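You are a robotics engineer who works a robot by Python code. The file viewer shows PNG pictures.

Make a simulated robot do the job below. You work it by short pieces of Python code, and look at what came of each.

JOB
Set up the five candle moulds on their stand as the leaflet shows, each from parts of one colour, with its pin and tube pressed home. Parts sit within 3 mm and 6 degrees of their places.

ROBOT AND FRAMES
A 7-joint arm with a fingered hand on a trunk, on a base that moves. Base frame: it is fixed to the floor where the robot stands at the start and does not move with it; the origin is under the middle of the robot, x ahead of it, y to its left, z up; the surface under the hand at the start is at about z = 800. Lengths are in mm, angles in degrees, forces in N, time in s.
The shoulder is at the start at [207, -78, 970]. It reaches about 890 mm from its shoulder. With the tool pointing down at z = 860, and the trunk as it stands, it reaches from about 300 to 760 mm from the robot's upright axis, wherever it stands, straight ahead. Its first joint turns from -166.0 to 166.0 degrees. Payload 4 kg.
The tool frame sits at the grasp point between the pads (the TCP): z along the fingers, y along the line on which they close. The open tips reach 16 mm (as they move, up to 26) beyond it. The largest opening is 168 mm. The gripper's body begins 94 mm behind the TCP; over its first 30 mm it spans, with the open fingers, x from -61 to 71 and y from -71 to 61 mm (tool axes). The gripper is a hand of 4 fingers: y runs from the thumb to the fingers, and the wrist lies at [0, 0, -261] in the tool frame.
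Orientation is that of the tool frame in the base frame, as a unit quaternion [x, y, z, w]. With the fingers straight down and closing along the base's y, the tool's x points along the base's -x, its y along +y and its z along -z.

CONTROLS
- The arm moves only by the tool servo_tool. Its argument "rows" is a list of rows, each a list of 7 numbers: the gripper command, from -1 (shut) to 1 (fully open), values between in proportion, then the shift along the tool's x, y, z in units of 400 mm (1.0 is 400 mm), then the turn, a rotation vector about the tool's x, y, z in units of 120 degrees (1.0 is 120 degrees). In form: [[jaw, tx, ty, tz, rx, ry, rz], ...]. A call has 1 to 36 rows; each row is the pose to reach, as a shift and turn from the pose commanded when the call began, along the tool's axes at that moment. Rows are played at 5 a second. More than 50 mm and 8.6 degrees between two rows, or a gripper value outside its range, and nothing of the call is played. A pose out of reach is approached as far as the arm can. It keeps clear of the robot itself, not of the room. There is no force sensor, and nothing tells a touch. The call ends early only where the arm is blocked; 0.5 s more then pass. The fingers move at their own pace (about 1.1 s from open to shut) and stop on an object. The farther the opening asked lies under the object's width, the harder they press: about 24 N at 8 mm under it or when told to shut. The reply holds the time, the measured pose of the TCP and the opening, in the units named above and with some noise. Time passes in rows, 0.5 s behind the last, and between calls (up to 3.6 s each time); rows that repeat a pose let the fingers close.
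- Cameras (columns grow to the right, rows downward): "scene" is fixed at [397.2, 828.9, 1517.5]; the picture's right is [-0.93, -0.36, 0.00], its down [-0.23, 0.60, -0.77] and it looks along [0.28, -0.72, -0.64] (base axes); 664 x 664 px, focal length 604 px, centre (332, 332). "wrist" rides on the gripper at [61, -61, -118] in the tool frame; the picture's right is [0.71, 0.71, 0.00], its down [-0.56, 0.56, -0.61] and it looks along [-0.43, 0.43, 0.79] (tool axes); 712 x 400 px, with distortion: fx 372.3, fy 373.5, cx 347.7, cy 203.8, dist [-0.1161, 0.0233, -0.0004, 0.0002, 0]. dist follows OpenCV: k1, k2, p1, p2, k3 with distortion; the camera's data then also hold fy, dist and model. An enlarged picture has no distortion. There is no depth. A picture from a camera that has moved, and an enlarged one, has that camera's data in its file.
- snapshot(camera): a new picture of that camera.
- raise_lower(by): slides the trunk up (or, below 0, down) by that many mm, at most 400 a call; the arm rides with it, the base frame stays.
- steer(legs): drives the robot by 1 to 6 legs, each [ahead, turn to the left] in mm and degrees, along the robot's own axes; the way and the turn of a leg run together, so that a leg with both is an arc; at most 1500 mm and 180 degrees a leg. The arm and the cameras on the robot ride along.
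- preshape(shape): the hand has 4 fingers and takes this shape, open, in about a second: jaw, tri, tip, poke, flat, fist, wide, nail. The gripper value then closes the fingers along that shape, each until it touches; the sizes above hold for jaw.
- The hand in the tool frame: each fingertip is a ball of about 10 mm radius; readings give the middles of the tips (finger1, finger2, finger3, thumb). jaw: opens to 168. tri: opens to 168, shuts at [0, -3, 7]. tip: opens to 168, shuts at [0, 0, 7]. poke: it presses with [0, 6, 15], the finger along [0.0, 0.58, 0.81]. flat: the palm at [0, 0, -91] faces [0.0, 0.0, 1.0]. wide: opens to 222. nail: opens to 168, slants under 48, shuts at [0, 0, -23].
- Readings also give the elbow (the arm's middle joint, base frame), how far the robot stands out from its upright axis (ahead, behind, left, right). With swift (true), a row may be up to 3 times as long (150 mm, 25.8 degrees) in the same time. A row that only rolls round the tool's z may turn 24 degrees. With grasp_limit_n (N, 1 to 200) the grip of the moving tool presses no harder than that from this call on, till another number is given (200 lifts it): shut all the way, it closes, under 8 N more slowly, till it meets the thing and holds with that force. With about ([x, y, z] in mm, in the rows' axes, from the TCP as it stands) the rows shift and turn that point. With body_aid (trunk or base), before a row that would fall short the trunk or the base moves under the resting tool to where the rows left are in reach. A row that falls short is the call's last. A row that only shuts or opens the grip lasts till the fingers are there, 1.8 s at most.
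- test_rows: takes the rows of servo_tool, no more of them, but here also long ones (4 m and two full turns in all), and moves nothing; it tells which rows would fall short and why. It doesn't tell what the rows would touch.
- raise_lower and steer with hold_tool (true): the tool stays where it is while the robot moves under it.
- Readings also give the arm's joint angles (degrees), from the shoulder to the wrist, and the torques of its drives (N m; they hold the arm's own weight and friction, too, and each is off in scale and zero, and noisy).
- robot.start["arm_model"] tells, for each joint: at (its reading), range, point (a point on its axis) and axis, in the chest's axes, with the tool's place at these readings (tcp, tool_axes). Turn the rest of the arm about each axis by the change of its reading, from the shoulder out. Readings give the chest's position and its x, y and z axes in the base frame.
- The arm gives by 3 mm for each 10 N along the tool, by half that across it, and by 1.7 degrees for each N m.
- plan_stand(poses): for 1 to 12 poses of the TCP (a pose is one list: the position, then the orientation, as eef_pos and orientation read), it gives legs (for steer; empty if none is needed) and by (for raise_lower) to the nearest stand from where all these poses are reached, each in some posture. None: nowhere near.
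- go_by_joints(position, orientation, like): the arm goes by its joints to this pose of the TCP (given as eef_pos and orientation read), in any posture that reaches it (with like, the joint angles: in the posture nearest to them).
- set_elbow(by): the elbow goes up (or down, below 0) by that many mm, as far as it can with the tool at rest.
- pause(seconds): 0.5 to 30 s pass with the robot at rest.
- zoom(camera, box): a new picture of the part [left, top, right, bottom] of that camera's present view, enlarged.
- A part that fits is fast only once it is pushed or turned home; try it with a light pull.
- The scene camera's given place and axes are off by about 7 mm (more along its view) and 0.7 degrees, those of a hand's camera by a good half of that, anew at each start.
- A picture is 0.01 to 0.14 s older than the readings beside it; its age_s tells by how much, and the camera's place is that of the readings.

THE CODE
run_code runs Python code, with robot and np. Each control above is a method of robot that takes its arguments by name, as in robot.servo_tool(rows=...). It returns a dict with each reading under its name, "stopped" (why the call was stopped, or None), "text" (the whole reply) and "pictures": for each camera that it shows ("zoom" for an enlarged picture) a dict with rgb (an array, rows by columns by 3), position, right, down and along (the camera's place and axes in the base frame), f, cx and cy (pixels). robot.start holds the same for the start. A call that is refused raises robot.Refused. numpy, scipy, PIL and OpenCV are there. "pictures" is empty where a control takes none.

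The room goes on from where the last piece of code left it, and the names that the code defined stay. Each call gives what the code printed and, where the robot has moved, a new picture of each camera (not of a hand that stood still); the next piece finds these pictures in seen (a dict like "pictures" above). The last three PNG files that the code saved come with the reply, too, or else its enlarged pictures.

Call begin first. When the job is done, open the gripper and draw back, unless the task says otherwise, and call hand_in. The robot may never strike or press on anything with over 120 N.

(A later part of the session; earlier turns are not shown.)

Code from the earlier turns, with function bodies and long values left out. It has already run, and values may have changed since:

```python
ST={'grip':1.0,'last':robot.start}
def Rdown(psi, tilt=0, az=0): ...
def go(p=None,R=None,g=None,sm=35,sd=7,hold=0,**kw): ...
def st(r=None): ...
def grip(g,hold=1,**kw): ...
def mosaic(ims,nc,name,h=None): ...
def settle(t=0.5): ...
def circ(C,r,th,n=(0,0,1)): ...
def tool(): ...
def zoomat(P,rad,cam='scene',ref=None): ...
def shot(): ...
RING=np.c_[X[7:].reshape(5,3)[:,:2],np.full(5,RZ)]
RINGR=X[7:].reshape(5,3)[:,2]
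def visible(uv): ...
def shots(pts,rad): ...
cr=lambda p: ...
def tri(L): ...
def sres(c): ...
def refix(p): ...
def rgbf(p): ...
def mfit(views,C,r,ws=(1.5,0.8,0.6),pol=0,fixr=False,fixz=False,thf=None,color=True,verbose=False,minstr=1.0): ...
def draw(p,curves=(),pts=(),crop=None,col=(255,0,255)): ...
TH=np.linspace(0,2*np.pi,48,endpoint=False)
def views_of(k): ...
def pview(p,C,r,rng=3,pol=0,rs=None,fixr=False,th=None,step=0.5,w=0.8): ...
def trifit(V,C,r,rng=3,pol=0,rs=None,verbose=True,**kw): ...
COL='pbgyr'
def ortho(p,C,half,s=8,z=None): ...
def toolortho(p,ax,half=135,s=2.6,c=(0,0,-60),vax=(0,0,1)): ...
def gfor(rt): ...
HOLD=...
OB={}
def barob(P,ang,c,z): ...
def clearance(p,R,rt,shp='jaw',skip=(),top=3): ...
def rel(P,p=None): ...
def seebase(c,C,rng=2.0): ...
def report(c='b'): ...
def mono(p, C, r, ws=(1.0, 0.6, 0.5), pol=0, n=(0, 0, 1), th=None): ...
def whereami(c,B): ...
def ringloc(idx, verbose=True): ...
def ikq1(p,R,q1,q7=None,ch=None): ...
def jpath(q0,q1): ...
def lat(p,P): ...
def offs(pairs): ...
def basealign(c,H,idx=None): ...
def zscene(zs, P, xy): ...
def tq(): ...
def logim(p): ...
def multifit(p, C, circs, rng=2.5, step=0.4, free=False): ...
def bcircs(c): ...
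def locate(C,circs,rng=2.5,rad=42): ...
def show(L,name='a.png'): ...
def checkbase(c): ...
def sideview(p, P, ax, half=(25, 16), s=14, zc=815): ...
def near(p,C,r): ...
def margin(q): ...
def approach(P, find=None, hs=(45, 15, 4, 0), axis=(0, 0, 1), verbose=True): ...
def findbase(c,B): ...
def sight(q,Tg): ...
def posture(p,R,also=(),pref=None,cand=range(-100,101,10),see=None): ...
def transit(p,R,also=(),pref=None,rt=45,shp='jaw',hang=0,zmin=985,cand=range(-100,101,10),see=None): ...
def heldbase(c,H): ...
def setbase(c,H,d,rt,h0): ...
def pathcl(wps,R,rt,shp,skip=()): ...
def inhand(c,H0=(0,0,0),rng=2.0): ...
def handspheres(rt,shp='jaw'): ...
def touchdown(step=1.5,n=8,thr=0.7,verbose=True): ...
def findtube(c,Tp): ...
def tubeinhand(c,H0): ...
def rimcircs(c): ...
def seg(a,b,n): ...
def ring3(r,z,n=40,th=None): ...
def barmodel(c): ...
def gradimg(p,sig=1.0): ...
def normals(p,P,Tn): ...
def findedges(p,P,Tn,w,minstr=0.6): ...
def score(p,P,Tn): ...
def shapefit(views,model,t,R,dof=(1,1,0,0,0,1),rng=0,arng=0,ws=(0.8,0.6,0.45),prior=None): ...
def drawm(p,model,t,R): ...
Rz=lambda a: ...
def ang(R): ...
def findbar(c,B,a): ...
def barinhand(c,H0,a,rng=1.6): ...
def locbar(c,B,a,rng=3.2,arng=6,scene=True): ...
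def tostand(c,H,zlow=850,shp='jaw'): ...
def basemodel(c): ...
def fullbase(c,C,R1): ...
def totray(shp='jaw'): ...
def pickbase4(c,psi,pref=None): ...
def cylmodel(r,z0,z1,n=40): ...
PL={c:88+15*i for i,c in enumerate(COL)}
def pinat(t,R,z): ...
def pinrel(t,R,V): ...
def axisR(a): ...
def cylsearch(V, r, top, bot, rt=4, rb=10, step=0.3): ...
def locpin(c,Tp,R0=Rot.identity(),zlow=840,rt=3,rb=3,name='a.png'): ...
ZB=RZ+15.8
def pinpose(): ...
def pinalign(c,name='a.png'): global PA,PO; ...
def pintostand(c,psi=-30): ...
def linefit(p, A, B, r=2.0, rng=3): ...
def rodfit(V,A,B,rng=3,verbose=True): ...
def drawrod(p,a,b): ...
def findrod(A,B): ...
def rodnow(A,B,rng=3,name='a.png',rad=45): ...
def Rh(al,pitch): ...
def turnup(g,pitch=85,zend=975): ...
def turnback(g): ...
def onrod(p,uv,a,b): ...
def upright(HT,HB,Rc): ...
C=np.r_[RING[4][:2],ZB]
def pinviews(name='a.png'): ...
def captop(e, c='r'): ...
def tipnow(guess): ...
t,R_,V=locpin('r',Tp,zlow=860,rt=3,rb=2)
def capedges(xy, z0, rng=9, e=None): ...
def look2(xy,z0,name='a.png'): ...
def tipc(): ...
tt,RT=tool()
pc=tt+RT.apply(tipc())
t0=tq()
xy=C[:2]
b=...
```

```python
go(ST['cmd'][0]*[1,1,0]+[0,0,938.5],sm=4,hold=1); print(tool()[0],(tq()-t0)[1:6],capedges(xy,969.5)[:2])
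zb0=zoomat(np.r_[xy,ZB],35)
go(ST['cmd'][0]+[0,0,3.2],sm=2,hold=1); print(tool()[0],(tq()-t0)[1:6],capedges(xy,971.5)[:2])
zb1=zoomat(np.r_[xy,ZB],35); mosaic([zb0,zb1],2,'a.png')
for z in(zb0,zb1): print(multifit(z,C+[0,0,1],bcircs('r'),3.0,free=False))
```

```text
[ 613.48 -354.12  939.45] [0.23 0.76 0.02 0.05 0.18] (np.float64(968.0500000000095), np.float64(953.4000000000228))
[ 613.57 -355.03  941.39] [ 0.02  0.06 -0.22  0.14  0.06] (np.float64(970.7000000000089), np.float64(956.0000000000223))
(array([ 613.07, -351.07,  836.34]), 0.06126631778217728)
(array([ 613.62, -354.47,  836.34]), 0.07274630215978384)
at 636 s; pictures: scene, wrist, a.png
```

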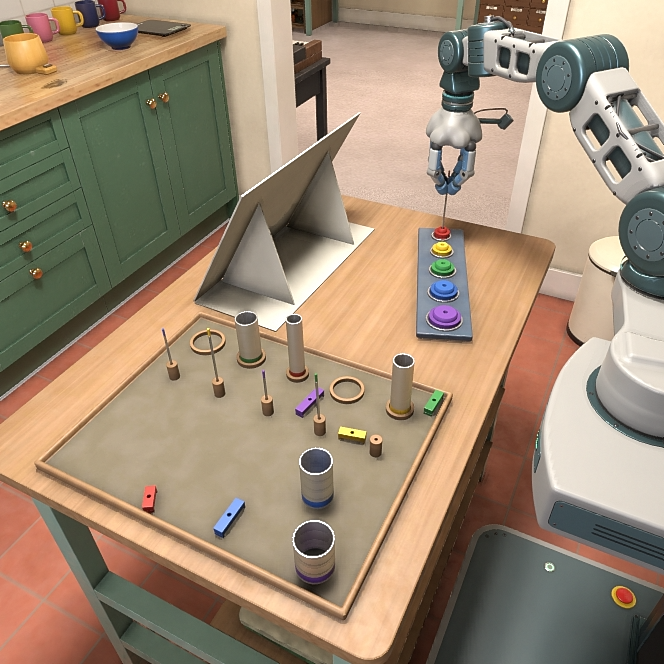

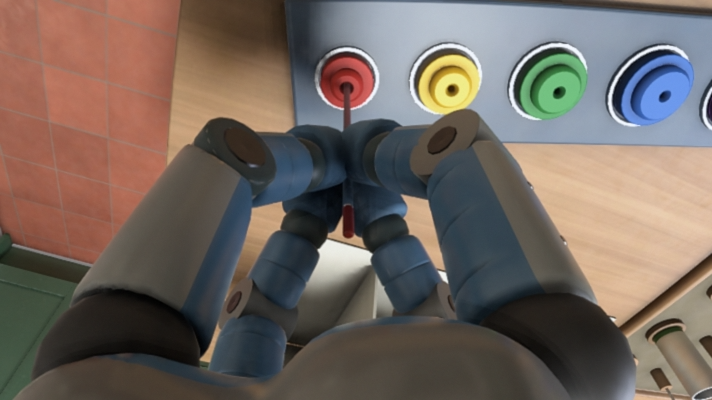

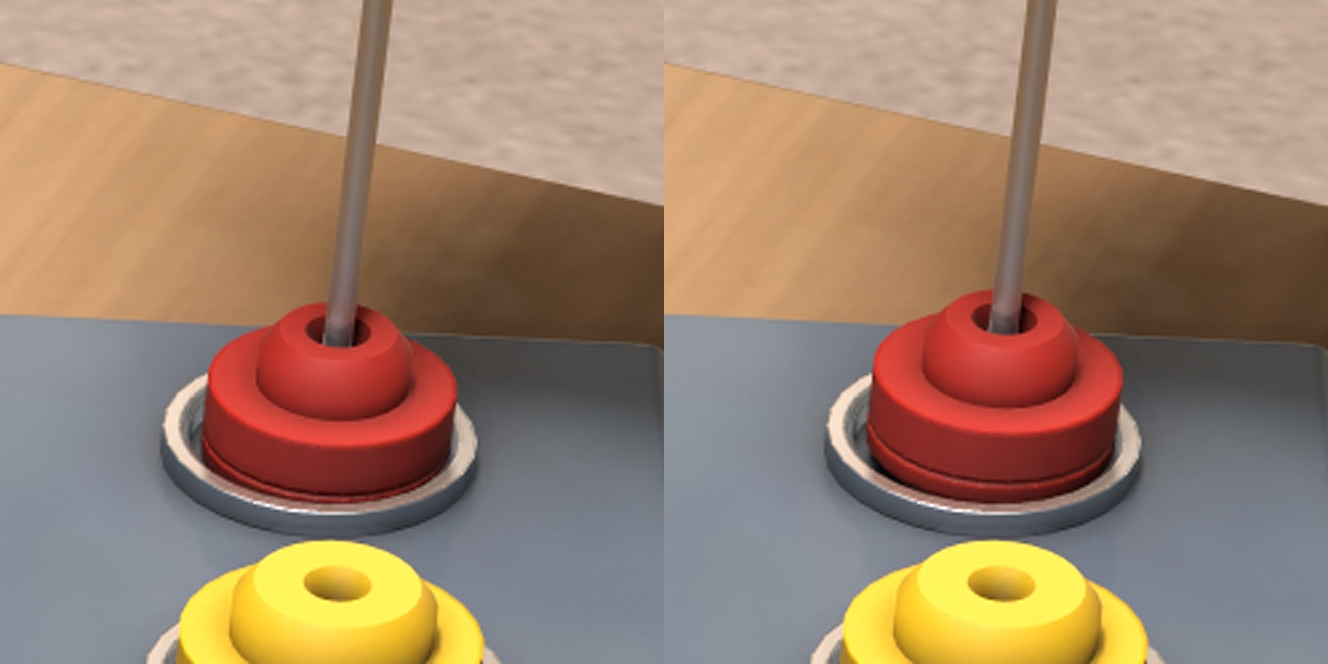

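```python
print(RINGR, RING[4])
def baseoff(c,dz=0,name='a.png'):
    i=COL.index(c); C=np.r_[RING[i][:2],ZB+dz]; cs=bcircs(c); out=[];ims=[]
    for p in(zoomat(C-[0,0,8],38-3*i,'wrist'),zoomat(C-[0,0,8],45-2*i)):
        a,ea=multifit(p,C,cs,2.5); b,eb=multifit(p,RING[i],[(r,0) for r in np.atleast_1d(RINGR[i])],1.5); out.append((p,a,b)); ims.append(draw(p,[circ(a+[0,0,d],r,TH) for r,d in cs]+[circ(b,r,TH) for r in np.atleast_1d(RINGR[i])]))
        print('  ',(a-b)[:2],'ring',(b-RING[i])[:2],round(ea,2),round(eb,2))
    mosaic(ims,2,name,h=500); return offs(out)
```

```text
[33.12 30.16 27.21 24.28 21.36] [ 614.13 -352.25  819.54]
at 636 s; pictures: none, as the robot has not moved
```

```python
print(baseoff('r',2.0))
```

```text
[-0.77 -0.27] ring [ 0.84 -0.39] 0.04 0.11
   [-0.84 -0.91] ring [0.03 0.43] 0.06 0.15
[-0.94 -0.32]
at 636 s; pictures: a.png
```

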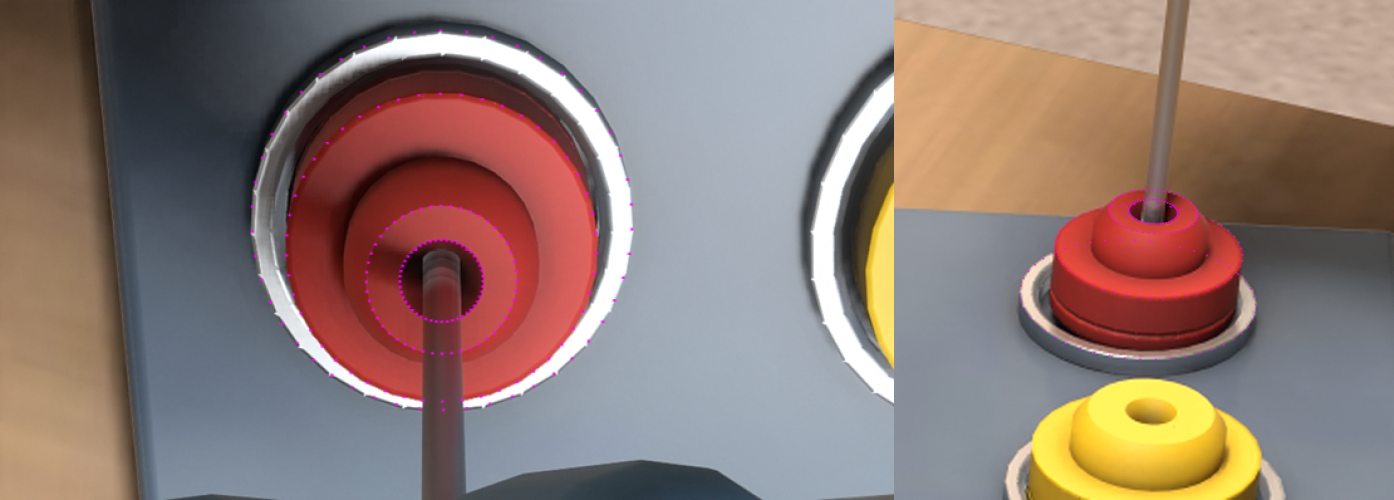

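```python
go(ST['cmd'][0]+[0.9,0.3,0],hold=1); print(baseoff('r',2.0))
go(ST['cmd'][0]+[0,0,-3.2],sm=1.6,hold=1); print((tq()-t0)[1:6])
grip(gfor(27),hold=3); print(ST['last']['fingertips'])
go(ST['cmd'][0]*[1,1,0]+[0,0,1000],sm=15,hold=1); st()
print(baseoff('r',0,'b.png'), capedges(C[:2],969.3)[:2])
t,R_,V=locpin('r',np.r_[C[:2],969.3],zlow=860,rt=2,rb=2)
OB['spin_r']=[[*RING[4][:2],3,970]]
```

```text
[-0.23  0.39] ring [-0.35 -1.27] 0.06 0.12
   [-0.36 -1.17] ring [0.02 0.41] 0.09 0.14
[-0.63  0.29]
[ 0.59  0.34 -0.52  0.09  0.09]
[[26.6, 0.2, 6.9], [0.2, 26.5, 7.1], [-26.1, -0.3, 7.0], [0.5, -26.3, 6.5]]
pos [ 615.4 -354.6 1000.8] err [ 1.2  -0.43  0.8 ] angerr [ 0.   -0.   -0.13] gap 34.7 q [76.4, -37.4, 48.3, 46.7, -0.3, 85.0, -103.6] base [168.2, 163.9, -5.2] trunk [-586.0, 4.0] t 641.4
   [-0.67  0.13] ring [ 0.51 -0.9 ] 0.05 0.12
   [-0.74 -0.63] ring [0.04 0.35] 0.04 0.13
[-0.87  0.08] (np.float64(969.1500000000083), np.float64(953.8500000000222))
r tip [ 614.01 -352.93  969.3 ] axis [ 0.14 -0.02] 0.08
at 641 s; pictures: scene, wrist, b.png, a.png
```

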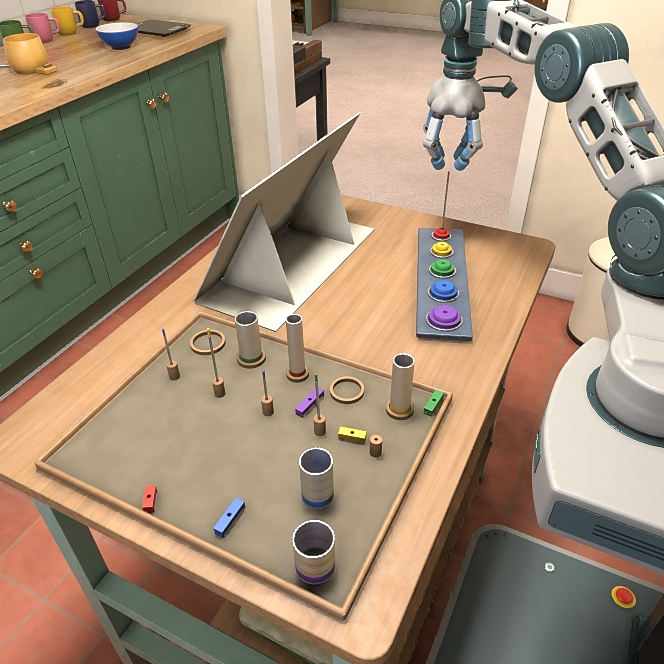

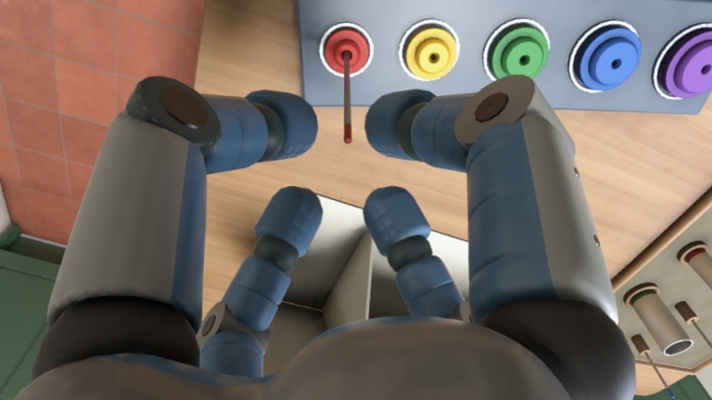

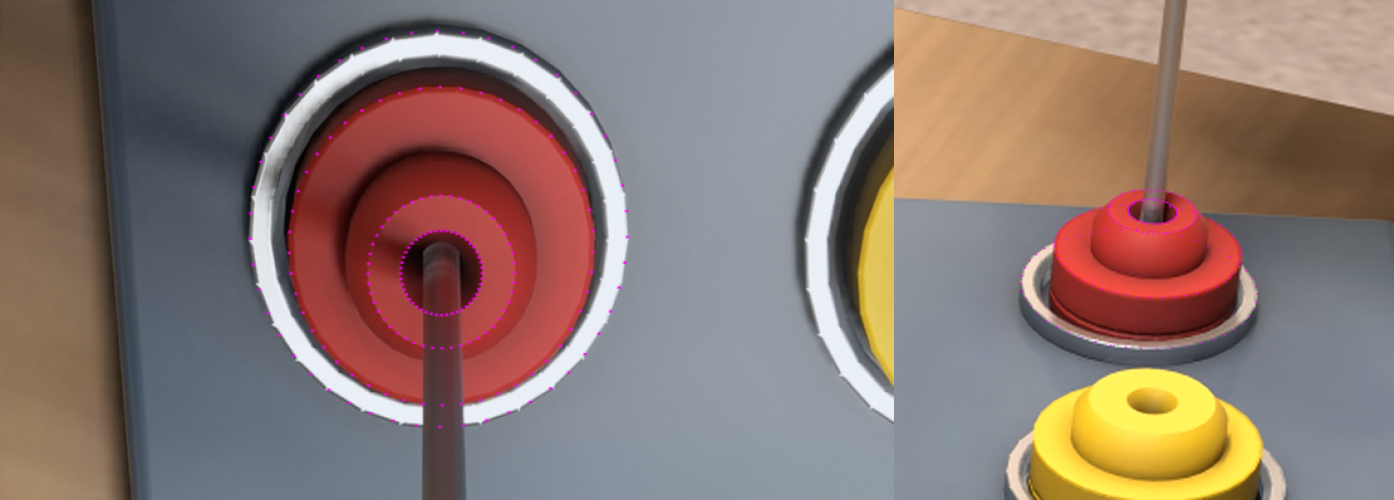

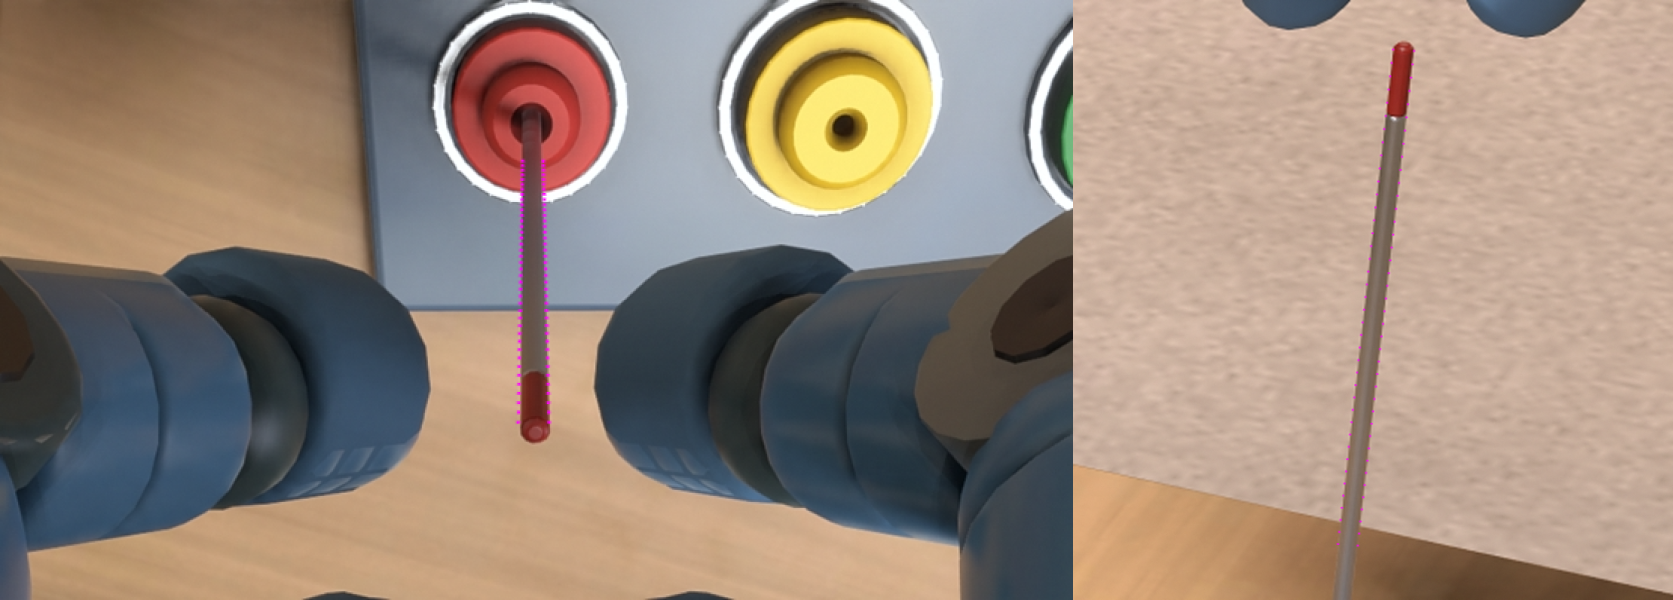

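```python
print(OB.keys()); print(HOLD,PL)
for c in 'ygbp':
    H=HOLD[c]; 
    print(c,[(psi,clearance([H[0],H[1],939-15*(3-COL.index(c))-28],Rdown(psi),27,'jaw',skip=('pin_'+c,),top=1)[0]) for psi in(-75,-60,-45,-30,-15,0)])
```

```text
dict_keys(['base_p', 'tube_p', 'pin_p', 'hold_p', 'base_b', 'tube_b', 'pin_b', 'hold_b', 'base_g', 'tube_g', 'pin_g', 'hold_g', 'base_y', 'tube_y', 'pin_y', 'hold_y', 'base_r', 'tube_r', 'pin_r', 'hold_r', 'bar_p', 'bar_b', 'bar_g', 'bar_y', 'bar_r', 'wring_y', 'wring_b', 'wring_r', 'wring_g', 'wring_p', 'rim', 'leaf', 'spin_r'])
{'r': array([562.6, 266.5]), 'g': array([652.5, 258. ]), 'p': array([741.7, 249.6]), 'y': array([831.5, 241.5]), 'b': array([921. , 234.5])} {'p': 88, 'b': 103, 'g': 118, 'y': 133, 'r': 148}
y [(-75, (33.6, 'tube_g')), (-60, (39.3, 'tube_g')), (-45, (42.8, 'tube_g')), (-30, (36.4, 'tube_g')), (-15, (31.8, 'tube_g')), (0, (30.8, 'tube_g'))]
g [(-75, (36.8, 'pin_p')), (-60, (43.8, 'hold_g')), (-45, (43.8, 'hold_g')), (-30, (39.0, 'pin_p')), (-15, (32.9, 'pin_p')), (0, (32.1, 'pin_p'))]
b [(-75, (20.6, 'pin_y')), (-60, (29.8, 'hold_b')), (-45, (29.8, 'hold_b')), (-30, (26.1, 'pin_y')), (-15, (14.3, 'pin_y')), (0, (11.8, 'pin_y'))]
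p [(-75, (15.2, 'tube_r')), (-60, (16.9, 'hold_p')), (-45, (16.9, 'hold_p')), (-30, (16.9, 'hold_p')), (-15, (8.7, 'tube_r')), (0, (6.7, 'tube_r'))]
at 641 s; pictures: none, as the robot has not moved
```

```python
totray('jaw'); st()
c='y'; Tp=np.r_[HOLD[c],939.]; Rg=Rdown(-15)
transit([*HOLD[c],1010],Rg,[([*HOLD[c],910],Rg)],rt=27,see=Tp-[0,0,30]); st()
go([*HOLD[c],965],sm=15,hold=1); st()
t,R_,V=locpin(c,Tp,zlow=842,rt=4,rb=2); print(rel(t))
```

```text
posture [array([ 50., -62.,  -8., 118.,  -0.,  69., -43.])] 5 path [ 600.   -354.69 1028.28    0.  ] [ 680.8    60.   1061.54    0.08] (47.3, 'spin_r') None
pos [ 599.9   60.7 1039.9] err [-0.1  0.7 -0.1] angerr [-0.15 -0.07  0.12] gap 34.7 q [50.2, -62.4, -7.5, 118.0, 0.4, 69.6, -43.2] base [168.3, 163.9, -5.2] trunk [-586.0, 4.0] t 644.7
posture [array([-10.,  -3.,  29.,  76.,  -0.,  74., -67.]), array([-10.,  -3.,  36.,  86.,  -0.,  58., -67.])] 5 path [ 599.58   60.3  1010.      0.  ] [ 831.5   241.5  1043.05    0.17] (56.2, 'pin_y') 147
pos [ 830.8  241.5 1009.3] err [-0.7  0.  -0.7] angerr [-0.13 -0.1   0.07] gap 34.7 q [-7.8, -6.6, 29.3, 76.3, 0.6, 74.4, -66.3] base [168.2, 163.9, -5.2] trunk [-586.0, 4.0] t 647.1
pos [832.7 240.9 965.5] err [ 1.2 -0.6  0.5] angerr [-0.13 -0.1   0.07] gap 34.7 q [-7.4, -7.0, 31.9, 81.4, 0.4, 66.7, -66.0] base [168.3, 163.9, -5.2] trunk [-586.0, 4.0] t 648.1
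y tip [835.42 238.71 939.  ] axis [ 0.58 -1.05] 0.07
[-3.77 -1.61 26.63]
at 648 s; pictures: scene, wrist, a.png
```

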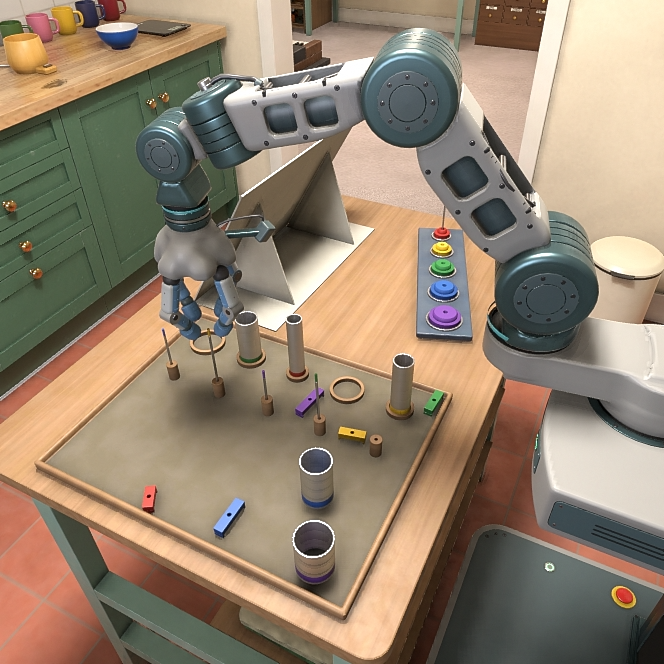

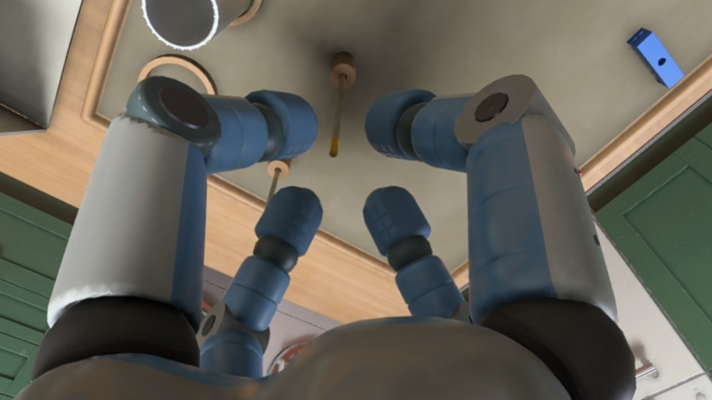

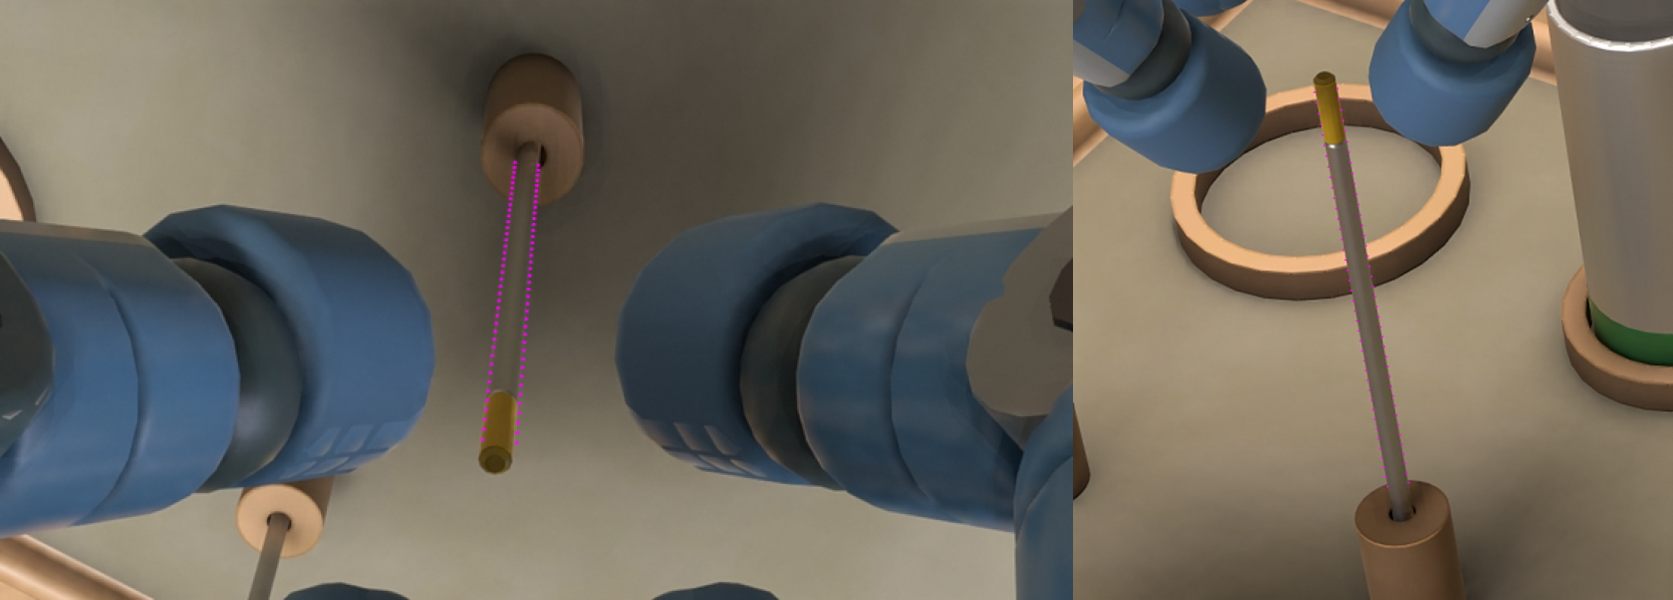

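```python
def graspin(c,t,R_,dz=28):
    ax=R_.apply([0,0,1]); lean=ax[:2]/max(np.linalg.norm(ax[:2]),1e-6)
    hx=pinat(t,R_,837)[:2]-0.8*lean*min(1,np.degrees(np.linalg.norm(ax[:2]))/1.2); Rg=ST['cmd'][1]
    zg=t[2]-dz; P=np.r_[0.6*hx+0.4*pinat(t,R_,zg-7)[:2],zg]-Rg.apply([0.5,0.6,0]); print('holder',hx,'P',P,clearance(P,Rg,27,skip=('pin_'+c,)))
    b=approach(P,hs=(22,8,0)); grip(-1,hold=3,grasp_limit_n=10); print(ST['last']['fingertips'],tipc())
    tt,RT=tool(); pc=tt+RT.apply(tipc()); print('pinch at',pc); return hx,pc
a,b_,e=capedges(t[:2],939); print(a,b_); t[2]=b_+15.5
hx,pc=graspin(c,t,R_)
t,R_,V=locpin(c,np.r_[pc[:2],t[2]],zlow=842,rt=3,rb=3); print(pinrel(t,R_,V))
```

```text
940.9000000000065 924.3500000000215
holder [833.99 241.3 ] P [834.75 239.81 911.85] [(30.9, 'tube_g'), (31.3, 'pin_b'), (44.8, 'pin_p')]
 h 22 err [-0.3  -0.95 -0.16] seen [0. 0. 0.] tq [-15.57  -4.38   0.12  -0.02]
 h 8 err [0.27 1.09 0.15] seen [0. 0. 0.] tq [-15.99  -4.45   0.04   0.  ]
 h 0 err [ 0.05 -0.1  -0.14] seen [0. 0. 0.] tq [-15.72  -4.23   0.04  -0.04]
[[9.1, -0.1, 7.1], [-0.3, 8.3, 7.2], [-9.4, 0.1, 7.2], [0.0, -9.0, 6.1]] [-0.15 -0.35  6.9 ]
pinch at [834.85 239.45 904.79]
y tip [835.4  238.83 939.85] axis [ 0.94 -1.1 ] 0.06
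(array([-0.12, -0.31,  6.5 ]), array([ -0.92,  -0.86, -28.16]), array([-0.02, -0.02, -1.  ]))
at 653 s; pictures: scene, wrist, a.png
```

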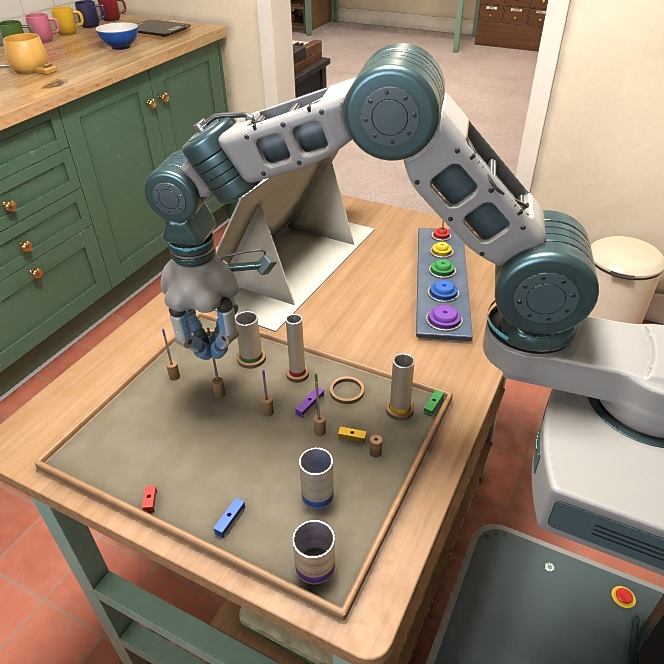

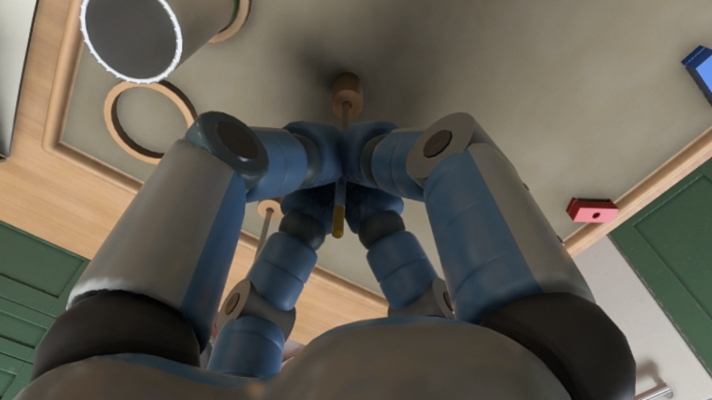

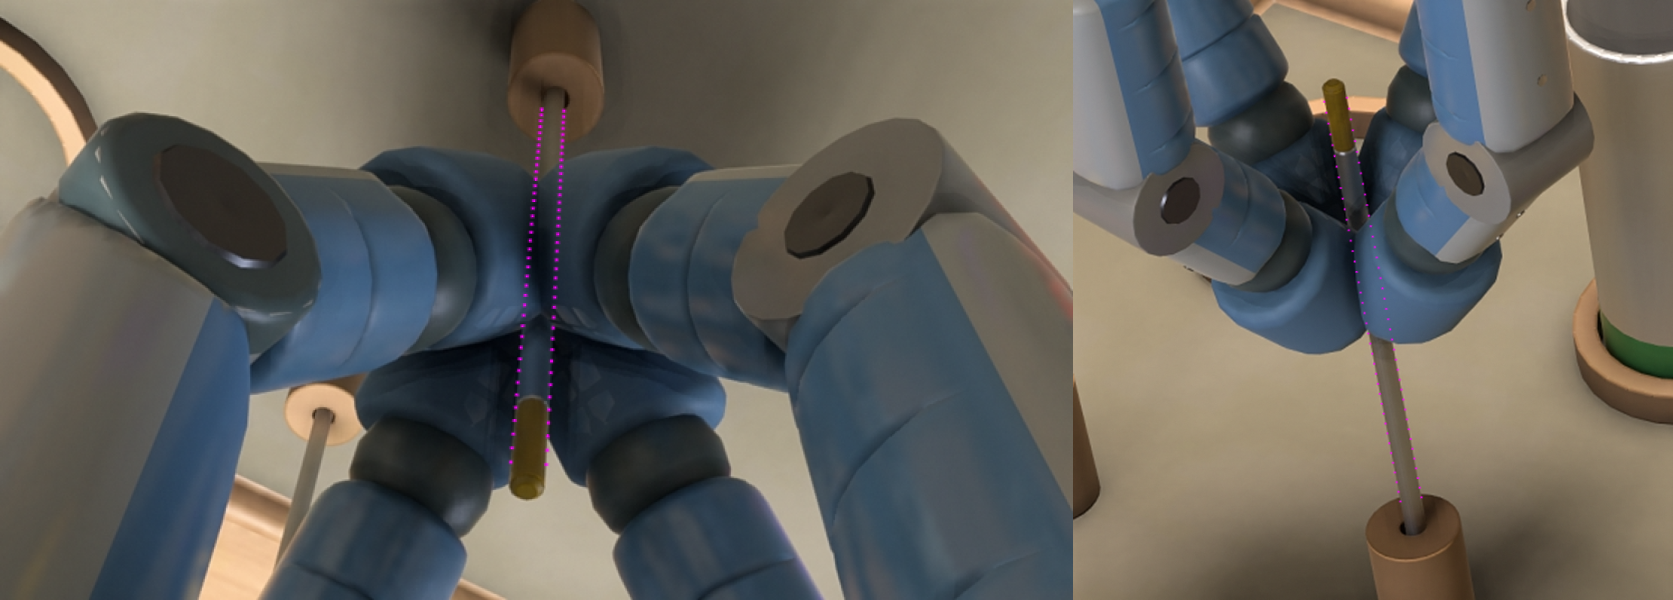

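```python
x,PO,PA=pinrel(t,R_,V)
def inhand(name='a.png'):
    z=zoomat(tool()[0]+[0,0,12],14,'wrist'); return z
z0=inhand()
ax=R_.apply([0,0,1]); go(ST['cmd'][0]+ax*12,sm=4,hold=1); Tp,_=pinpose(); print(capedges(Tp[:2],Tp[2])[:2],Tp); z1=inhand()
settle(3); print(capedges(Tp[:2],Tp[2])[:2],ST['last']['fingertips']); z2=inhand()
mosaic([z0,z1,z2],3,'a.png')
```

```text
(np.float64(954.7653218518448), np.float64(938.3653218518597)) [835.47 239.2  952.12]
(np.float64(954.9653218518446), np.float64(938.5153218518595)) [[9.1, -0.1, 7.1], [-0.3, 8.3, 7.2], [-8.8, 0.0, 6.6], [0.0, -9.0, 6.1]]
at 657 s; pictures: scene, wrist
```

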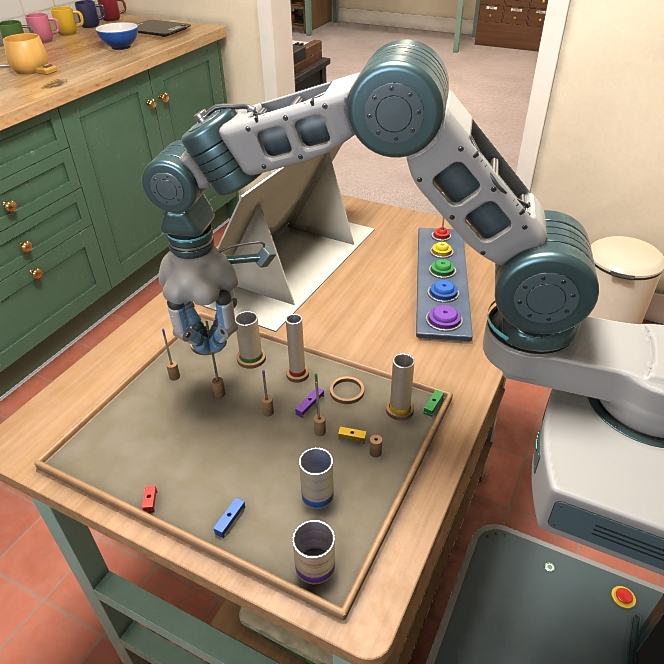

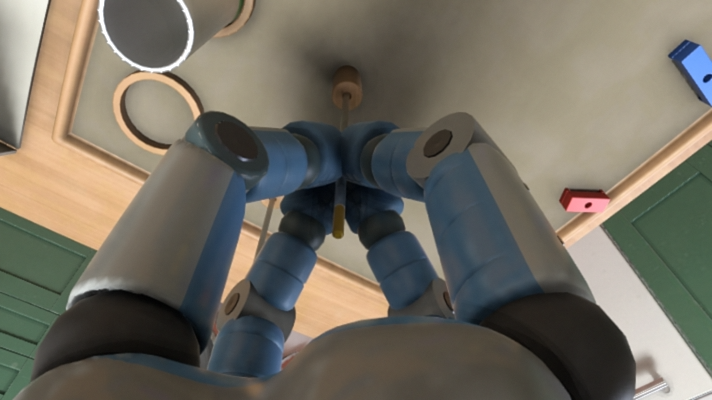

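```python
go(ST['cmd'][0]+ax*28,sm=6,hold=1); z3=inhand()
OB['pin_y']=[]
go(ST['cmd'][0]*[1,1,0]+[0,0,1045],sm=15,hold=1); st(); z4=inhand()
mosaic([z0,z2,z3,z4],2,'b.png')
Tp,Rq=pinpose(); t,R_,V=locpin(c,Tp,Rq,zlow=Tp[2]-PL[c]+3,rt=2.5,rb=5); print(pinrel(t,R_,V))
```

```text
pos [ 833.1  240.3 1046.4] err [-2.43  0.98  1.4 ] angerr [-0.13 -0.1   0.07] gap 0.0 q [-7.6, -6.6, 29.2, 69.2, 1.1, 81.5, -66.9] base [168.2, 163.9, -5.2] trunk [-586.0, 4.0] t 660.8
y tip [ 834.51  240.16 1075.31] axis [1.03 0.99] 0.07
(array([-0.18, -0.34,  6.5 ]), array([ -0.71,   0.34, -28.16]), array([-0.02,  0.02, -1.  ]))
at 661 s; pictures: scene, wrist, b.png, a.png
```

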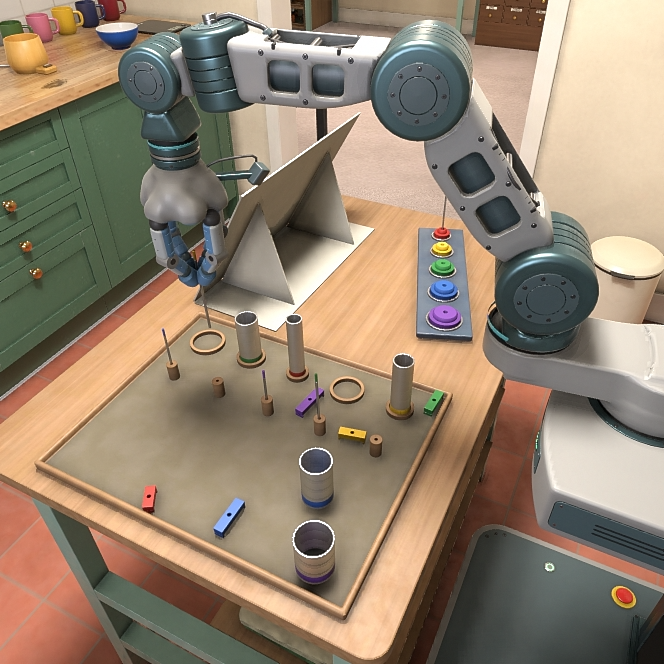

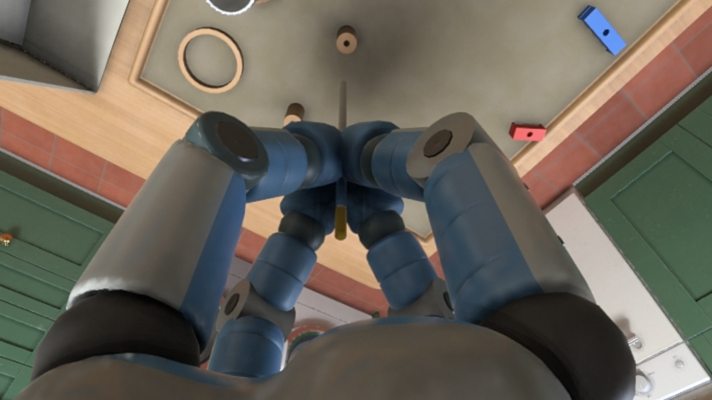

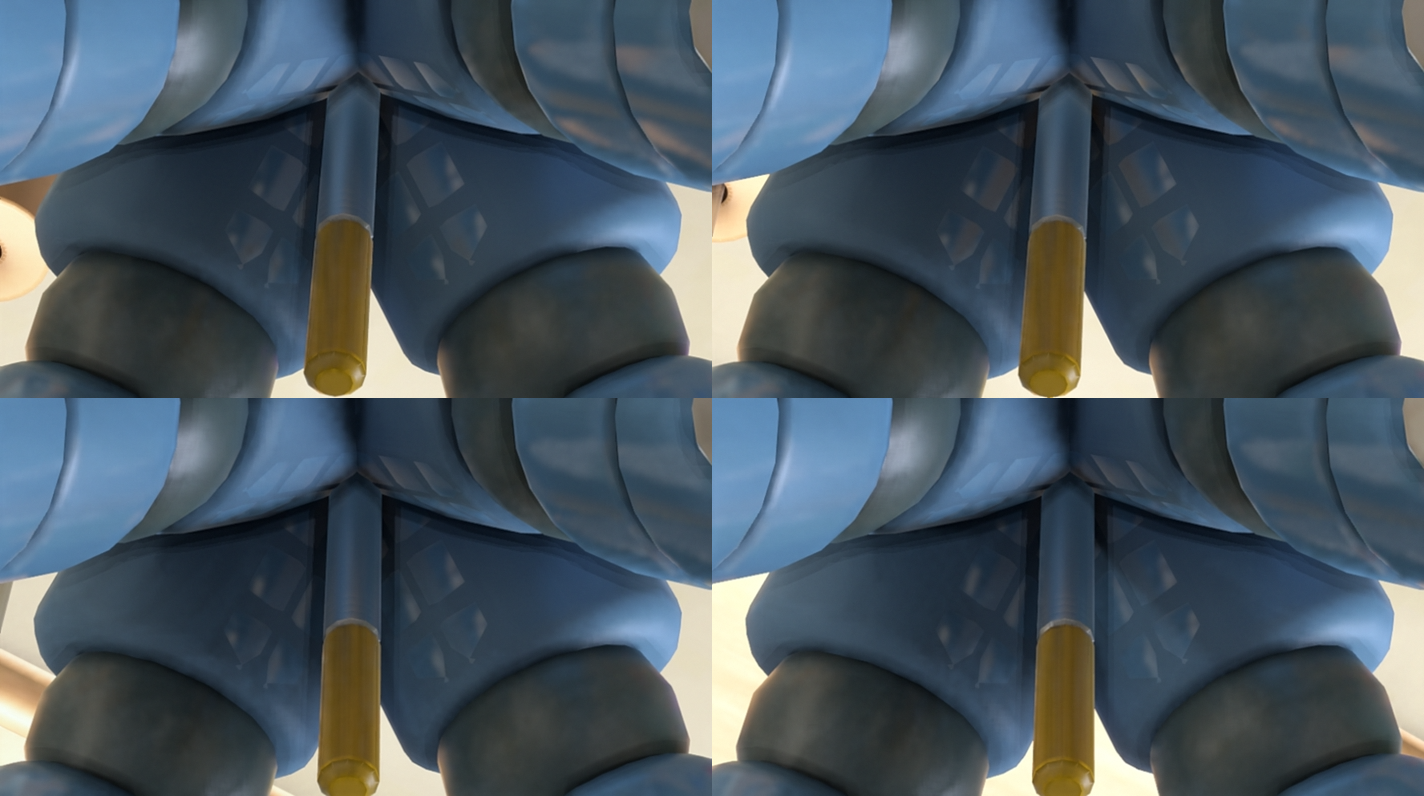

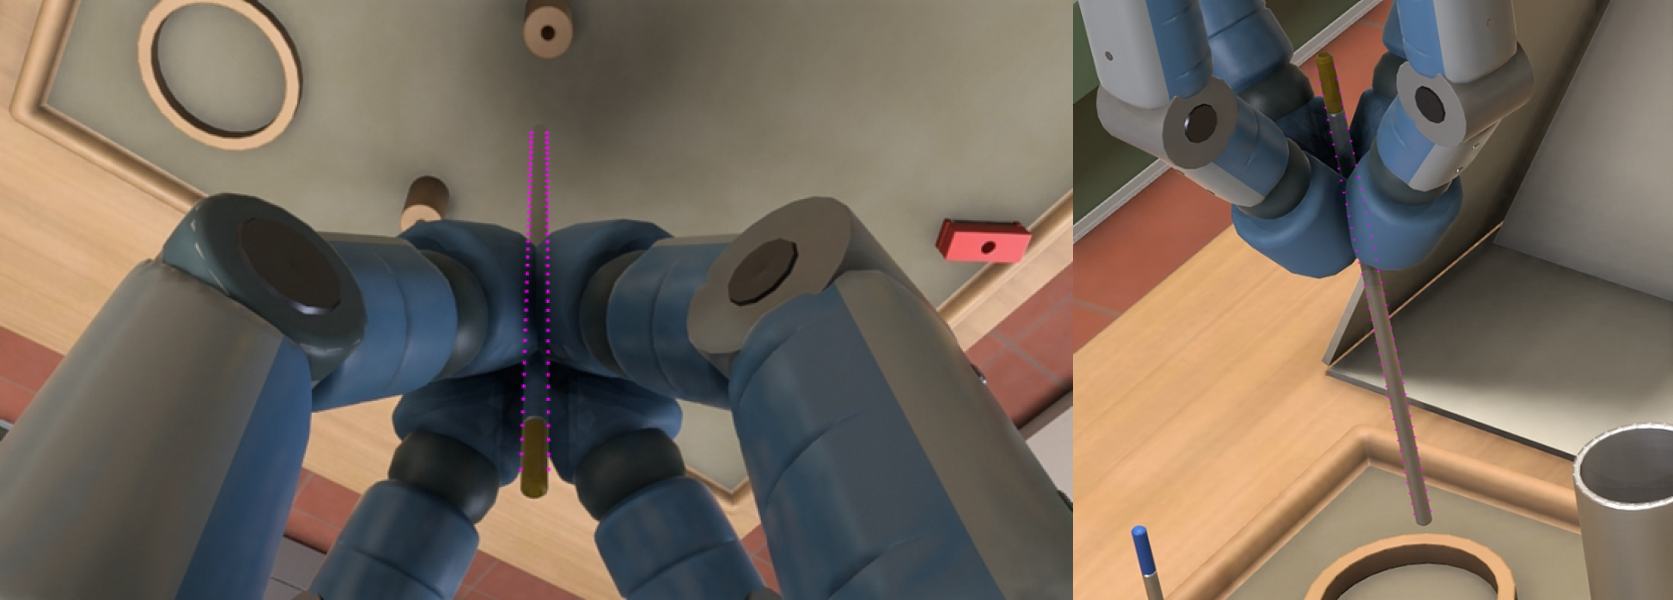

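```python
x,PO,PA=pinrel(t,R_,V)
ims=[]
for p_,R2 in (([700,100,1050],Rdown(-25)),([620,-60,1040],Rdown(-30))):
    print(pathcl([ST['cmd'][0],p_],R2,10,'jaw'))
    r=go(p_,R2,sm=18,hold=1); st(); ims.append(inhand()); print(ST['last']['fingertips'],ST['last']['elbow'])
    if r['stopped']: break
mosaic(ims,2,'a.png')
```

```text
[(87.2, 'leaf')]
pos [ 700.    99.7 1050.2] err [ 0.  -0.3  0.2] angerr [ 0.02  0.11 -0.07] gap 0.0 q [3.0, -0.9, -1.5, 109.4, 0.5, 72.1, -72.5] base [168.3, 163.9, -5.2] trunk [-586.0, 4.0] t 663.7
[[9.1, -0.1, 7.1], [-0.3, 8.3, 7.2], [-8.8, 0.0, 6.6], [0.0, -9.0, 6.1]] [417.2, 134.7, 1365.3]
[(108.8, 'leaf')]
pos [ 618.9  -59.6 1039.5] err [-1.1  0.4 -0.5] angerr [-0.03 -0.11  0.09] gap 0.0 q [20.8, 5.8, -6.4, 116.9, 0.0, 69.4, -91.5] base [168.2, 163.9, -5.2] trunk [-586.0, 4.0] t 666.4
[[9.1, -0.1, 7.1], [-0.3, 8.3, 7.2], [-8.8, 0.0, 6.6], [0.0, -9.0, 6.1]] [379.9, 85.8, 1366.4]
at 666 s; pictures: scene, wrist, a.png
```

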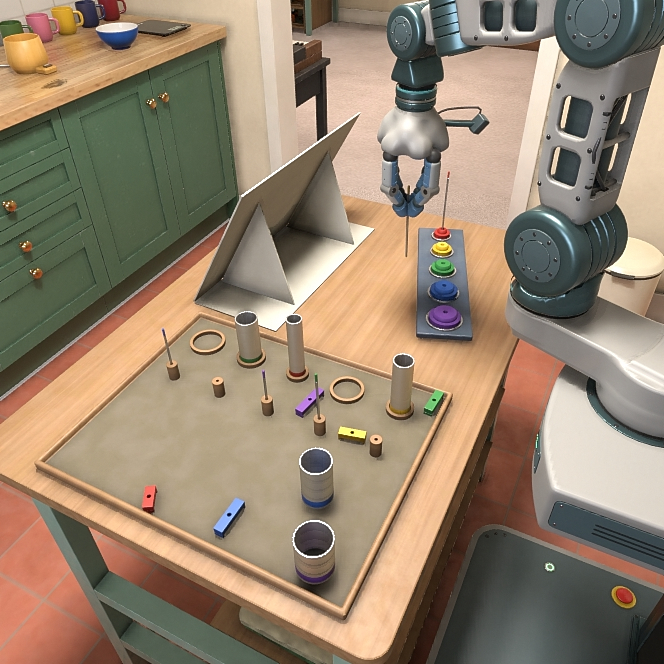

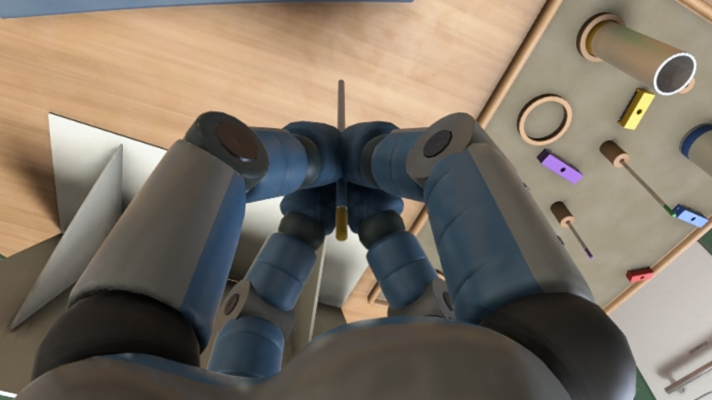

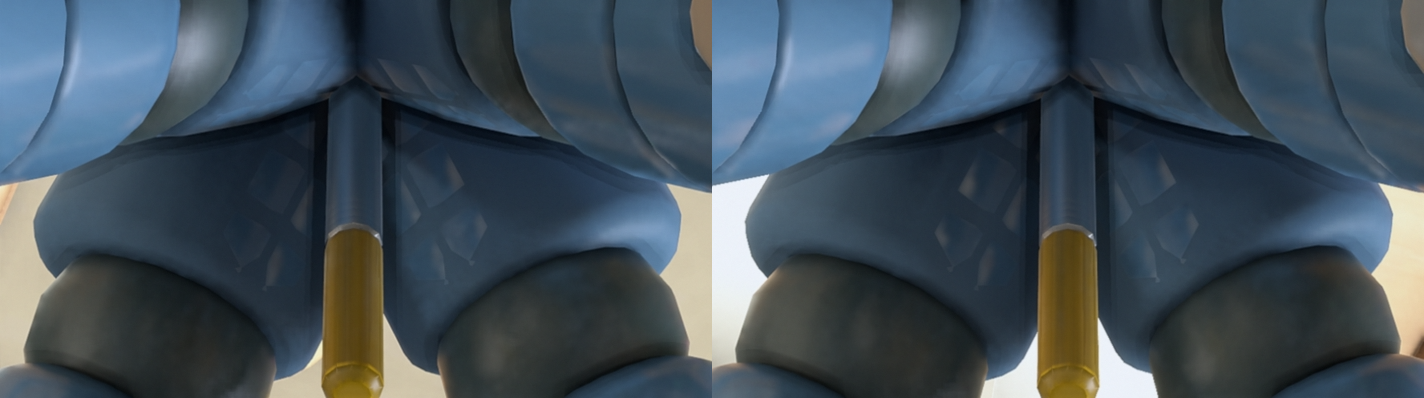

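```python
i=3; C=np.r_[RING[i][:2],ZB]; Rp=Rdown(-30); PL['y']=134
Rp=axisR(Rp.apply(PA)).inv()*Rp; Pp=C+[0,0,10+PL[c]]-Rp.apply(PO); print(Pp,clearance(Pp-[0,0,30],Rp,27))
print(pathcl([ST['cmd'][0],Pp+[0,0,55],Pp],Rp,10,'jaw'))
go(Pp+[0,0,55],Rp,sm=18,hold=1); st(); go(Pp,sm=12,hold=1); st()
d,h,ax=pinalign(c)
```

```text
[ 597.32 -288.1   951.17] [(29.7, 'spin_r'), (67.7, 'base_y'), (75.8, 'base_g')]
[(50.5, 'spin_r'), (31.5, 'spin_r')]
pos [ 596.3 -288.2 1006.1] err [-1.02 -0.1  -0.07] angerr [ 0.03 -0.13  0.09] gap 0.0 q [40.8, 8.3, 23.0, 86.8, -4.1, 69.9, -110.4] base [168.2, 163.9, -5.2] trunk [-586.0, 4.0] t 669.7
pos [ 597.7 -286.6  951.2] err [0.38 1.5  0.03] angerr [-0.08 -0.1   0.09] gap 0.0 q [40.5, 8.2, 26.7, 92.5, -2.8, 60.5, -111.3] base [168.2, 163.9, -5.2] trunk [-586.0, 4.0] t 671.4
y tip [ 598.53 -286.56  979.91] axis [0.4  0.88] 0.07
  end [ 0.01 -0.28 10.59] hole w [0.15 0.54] s [0.38 0.15] offset [-0.29 -0.86] 0.06 0.04 0.05
at 671 s; pictures: scene, wrist, a.png, b.png
```

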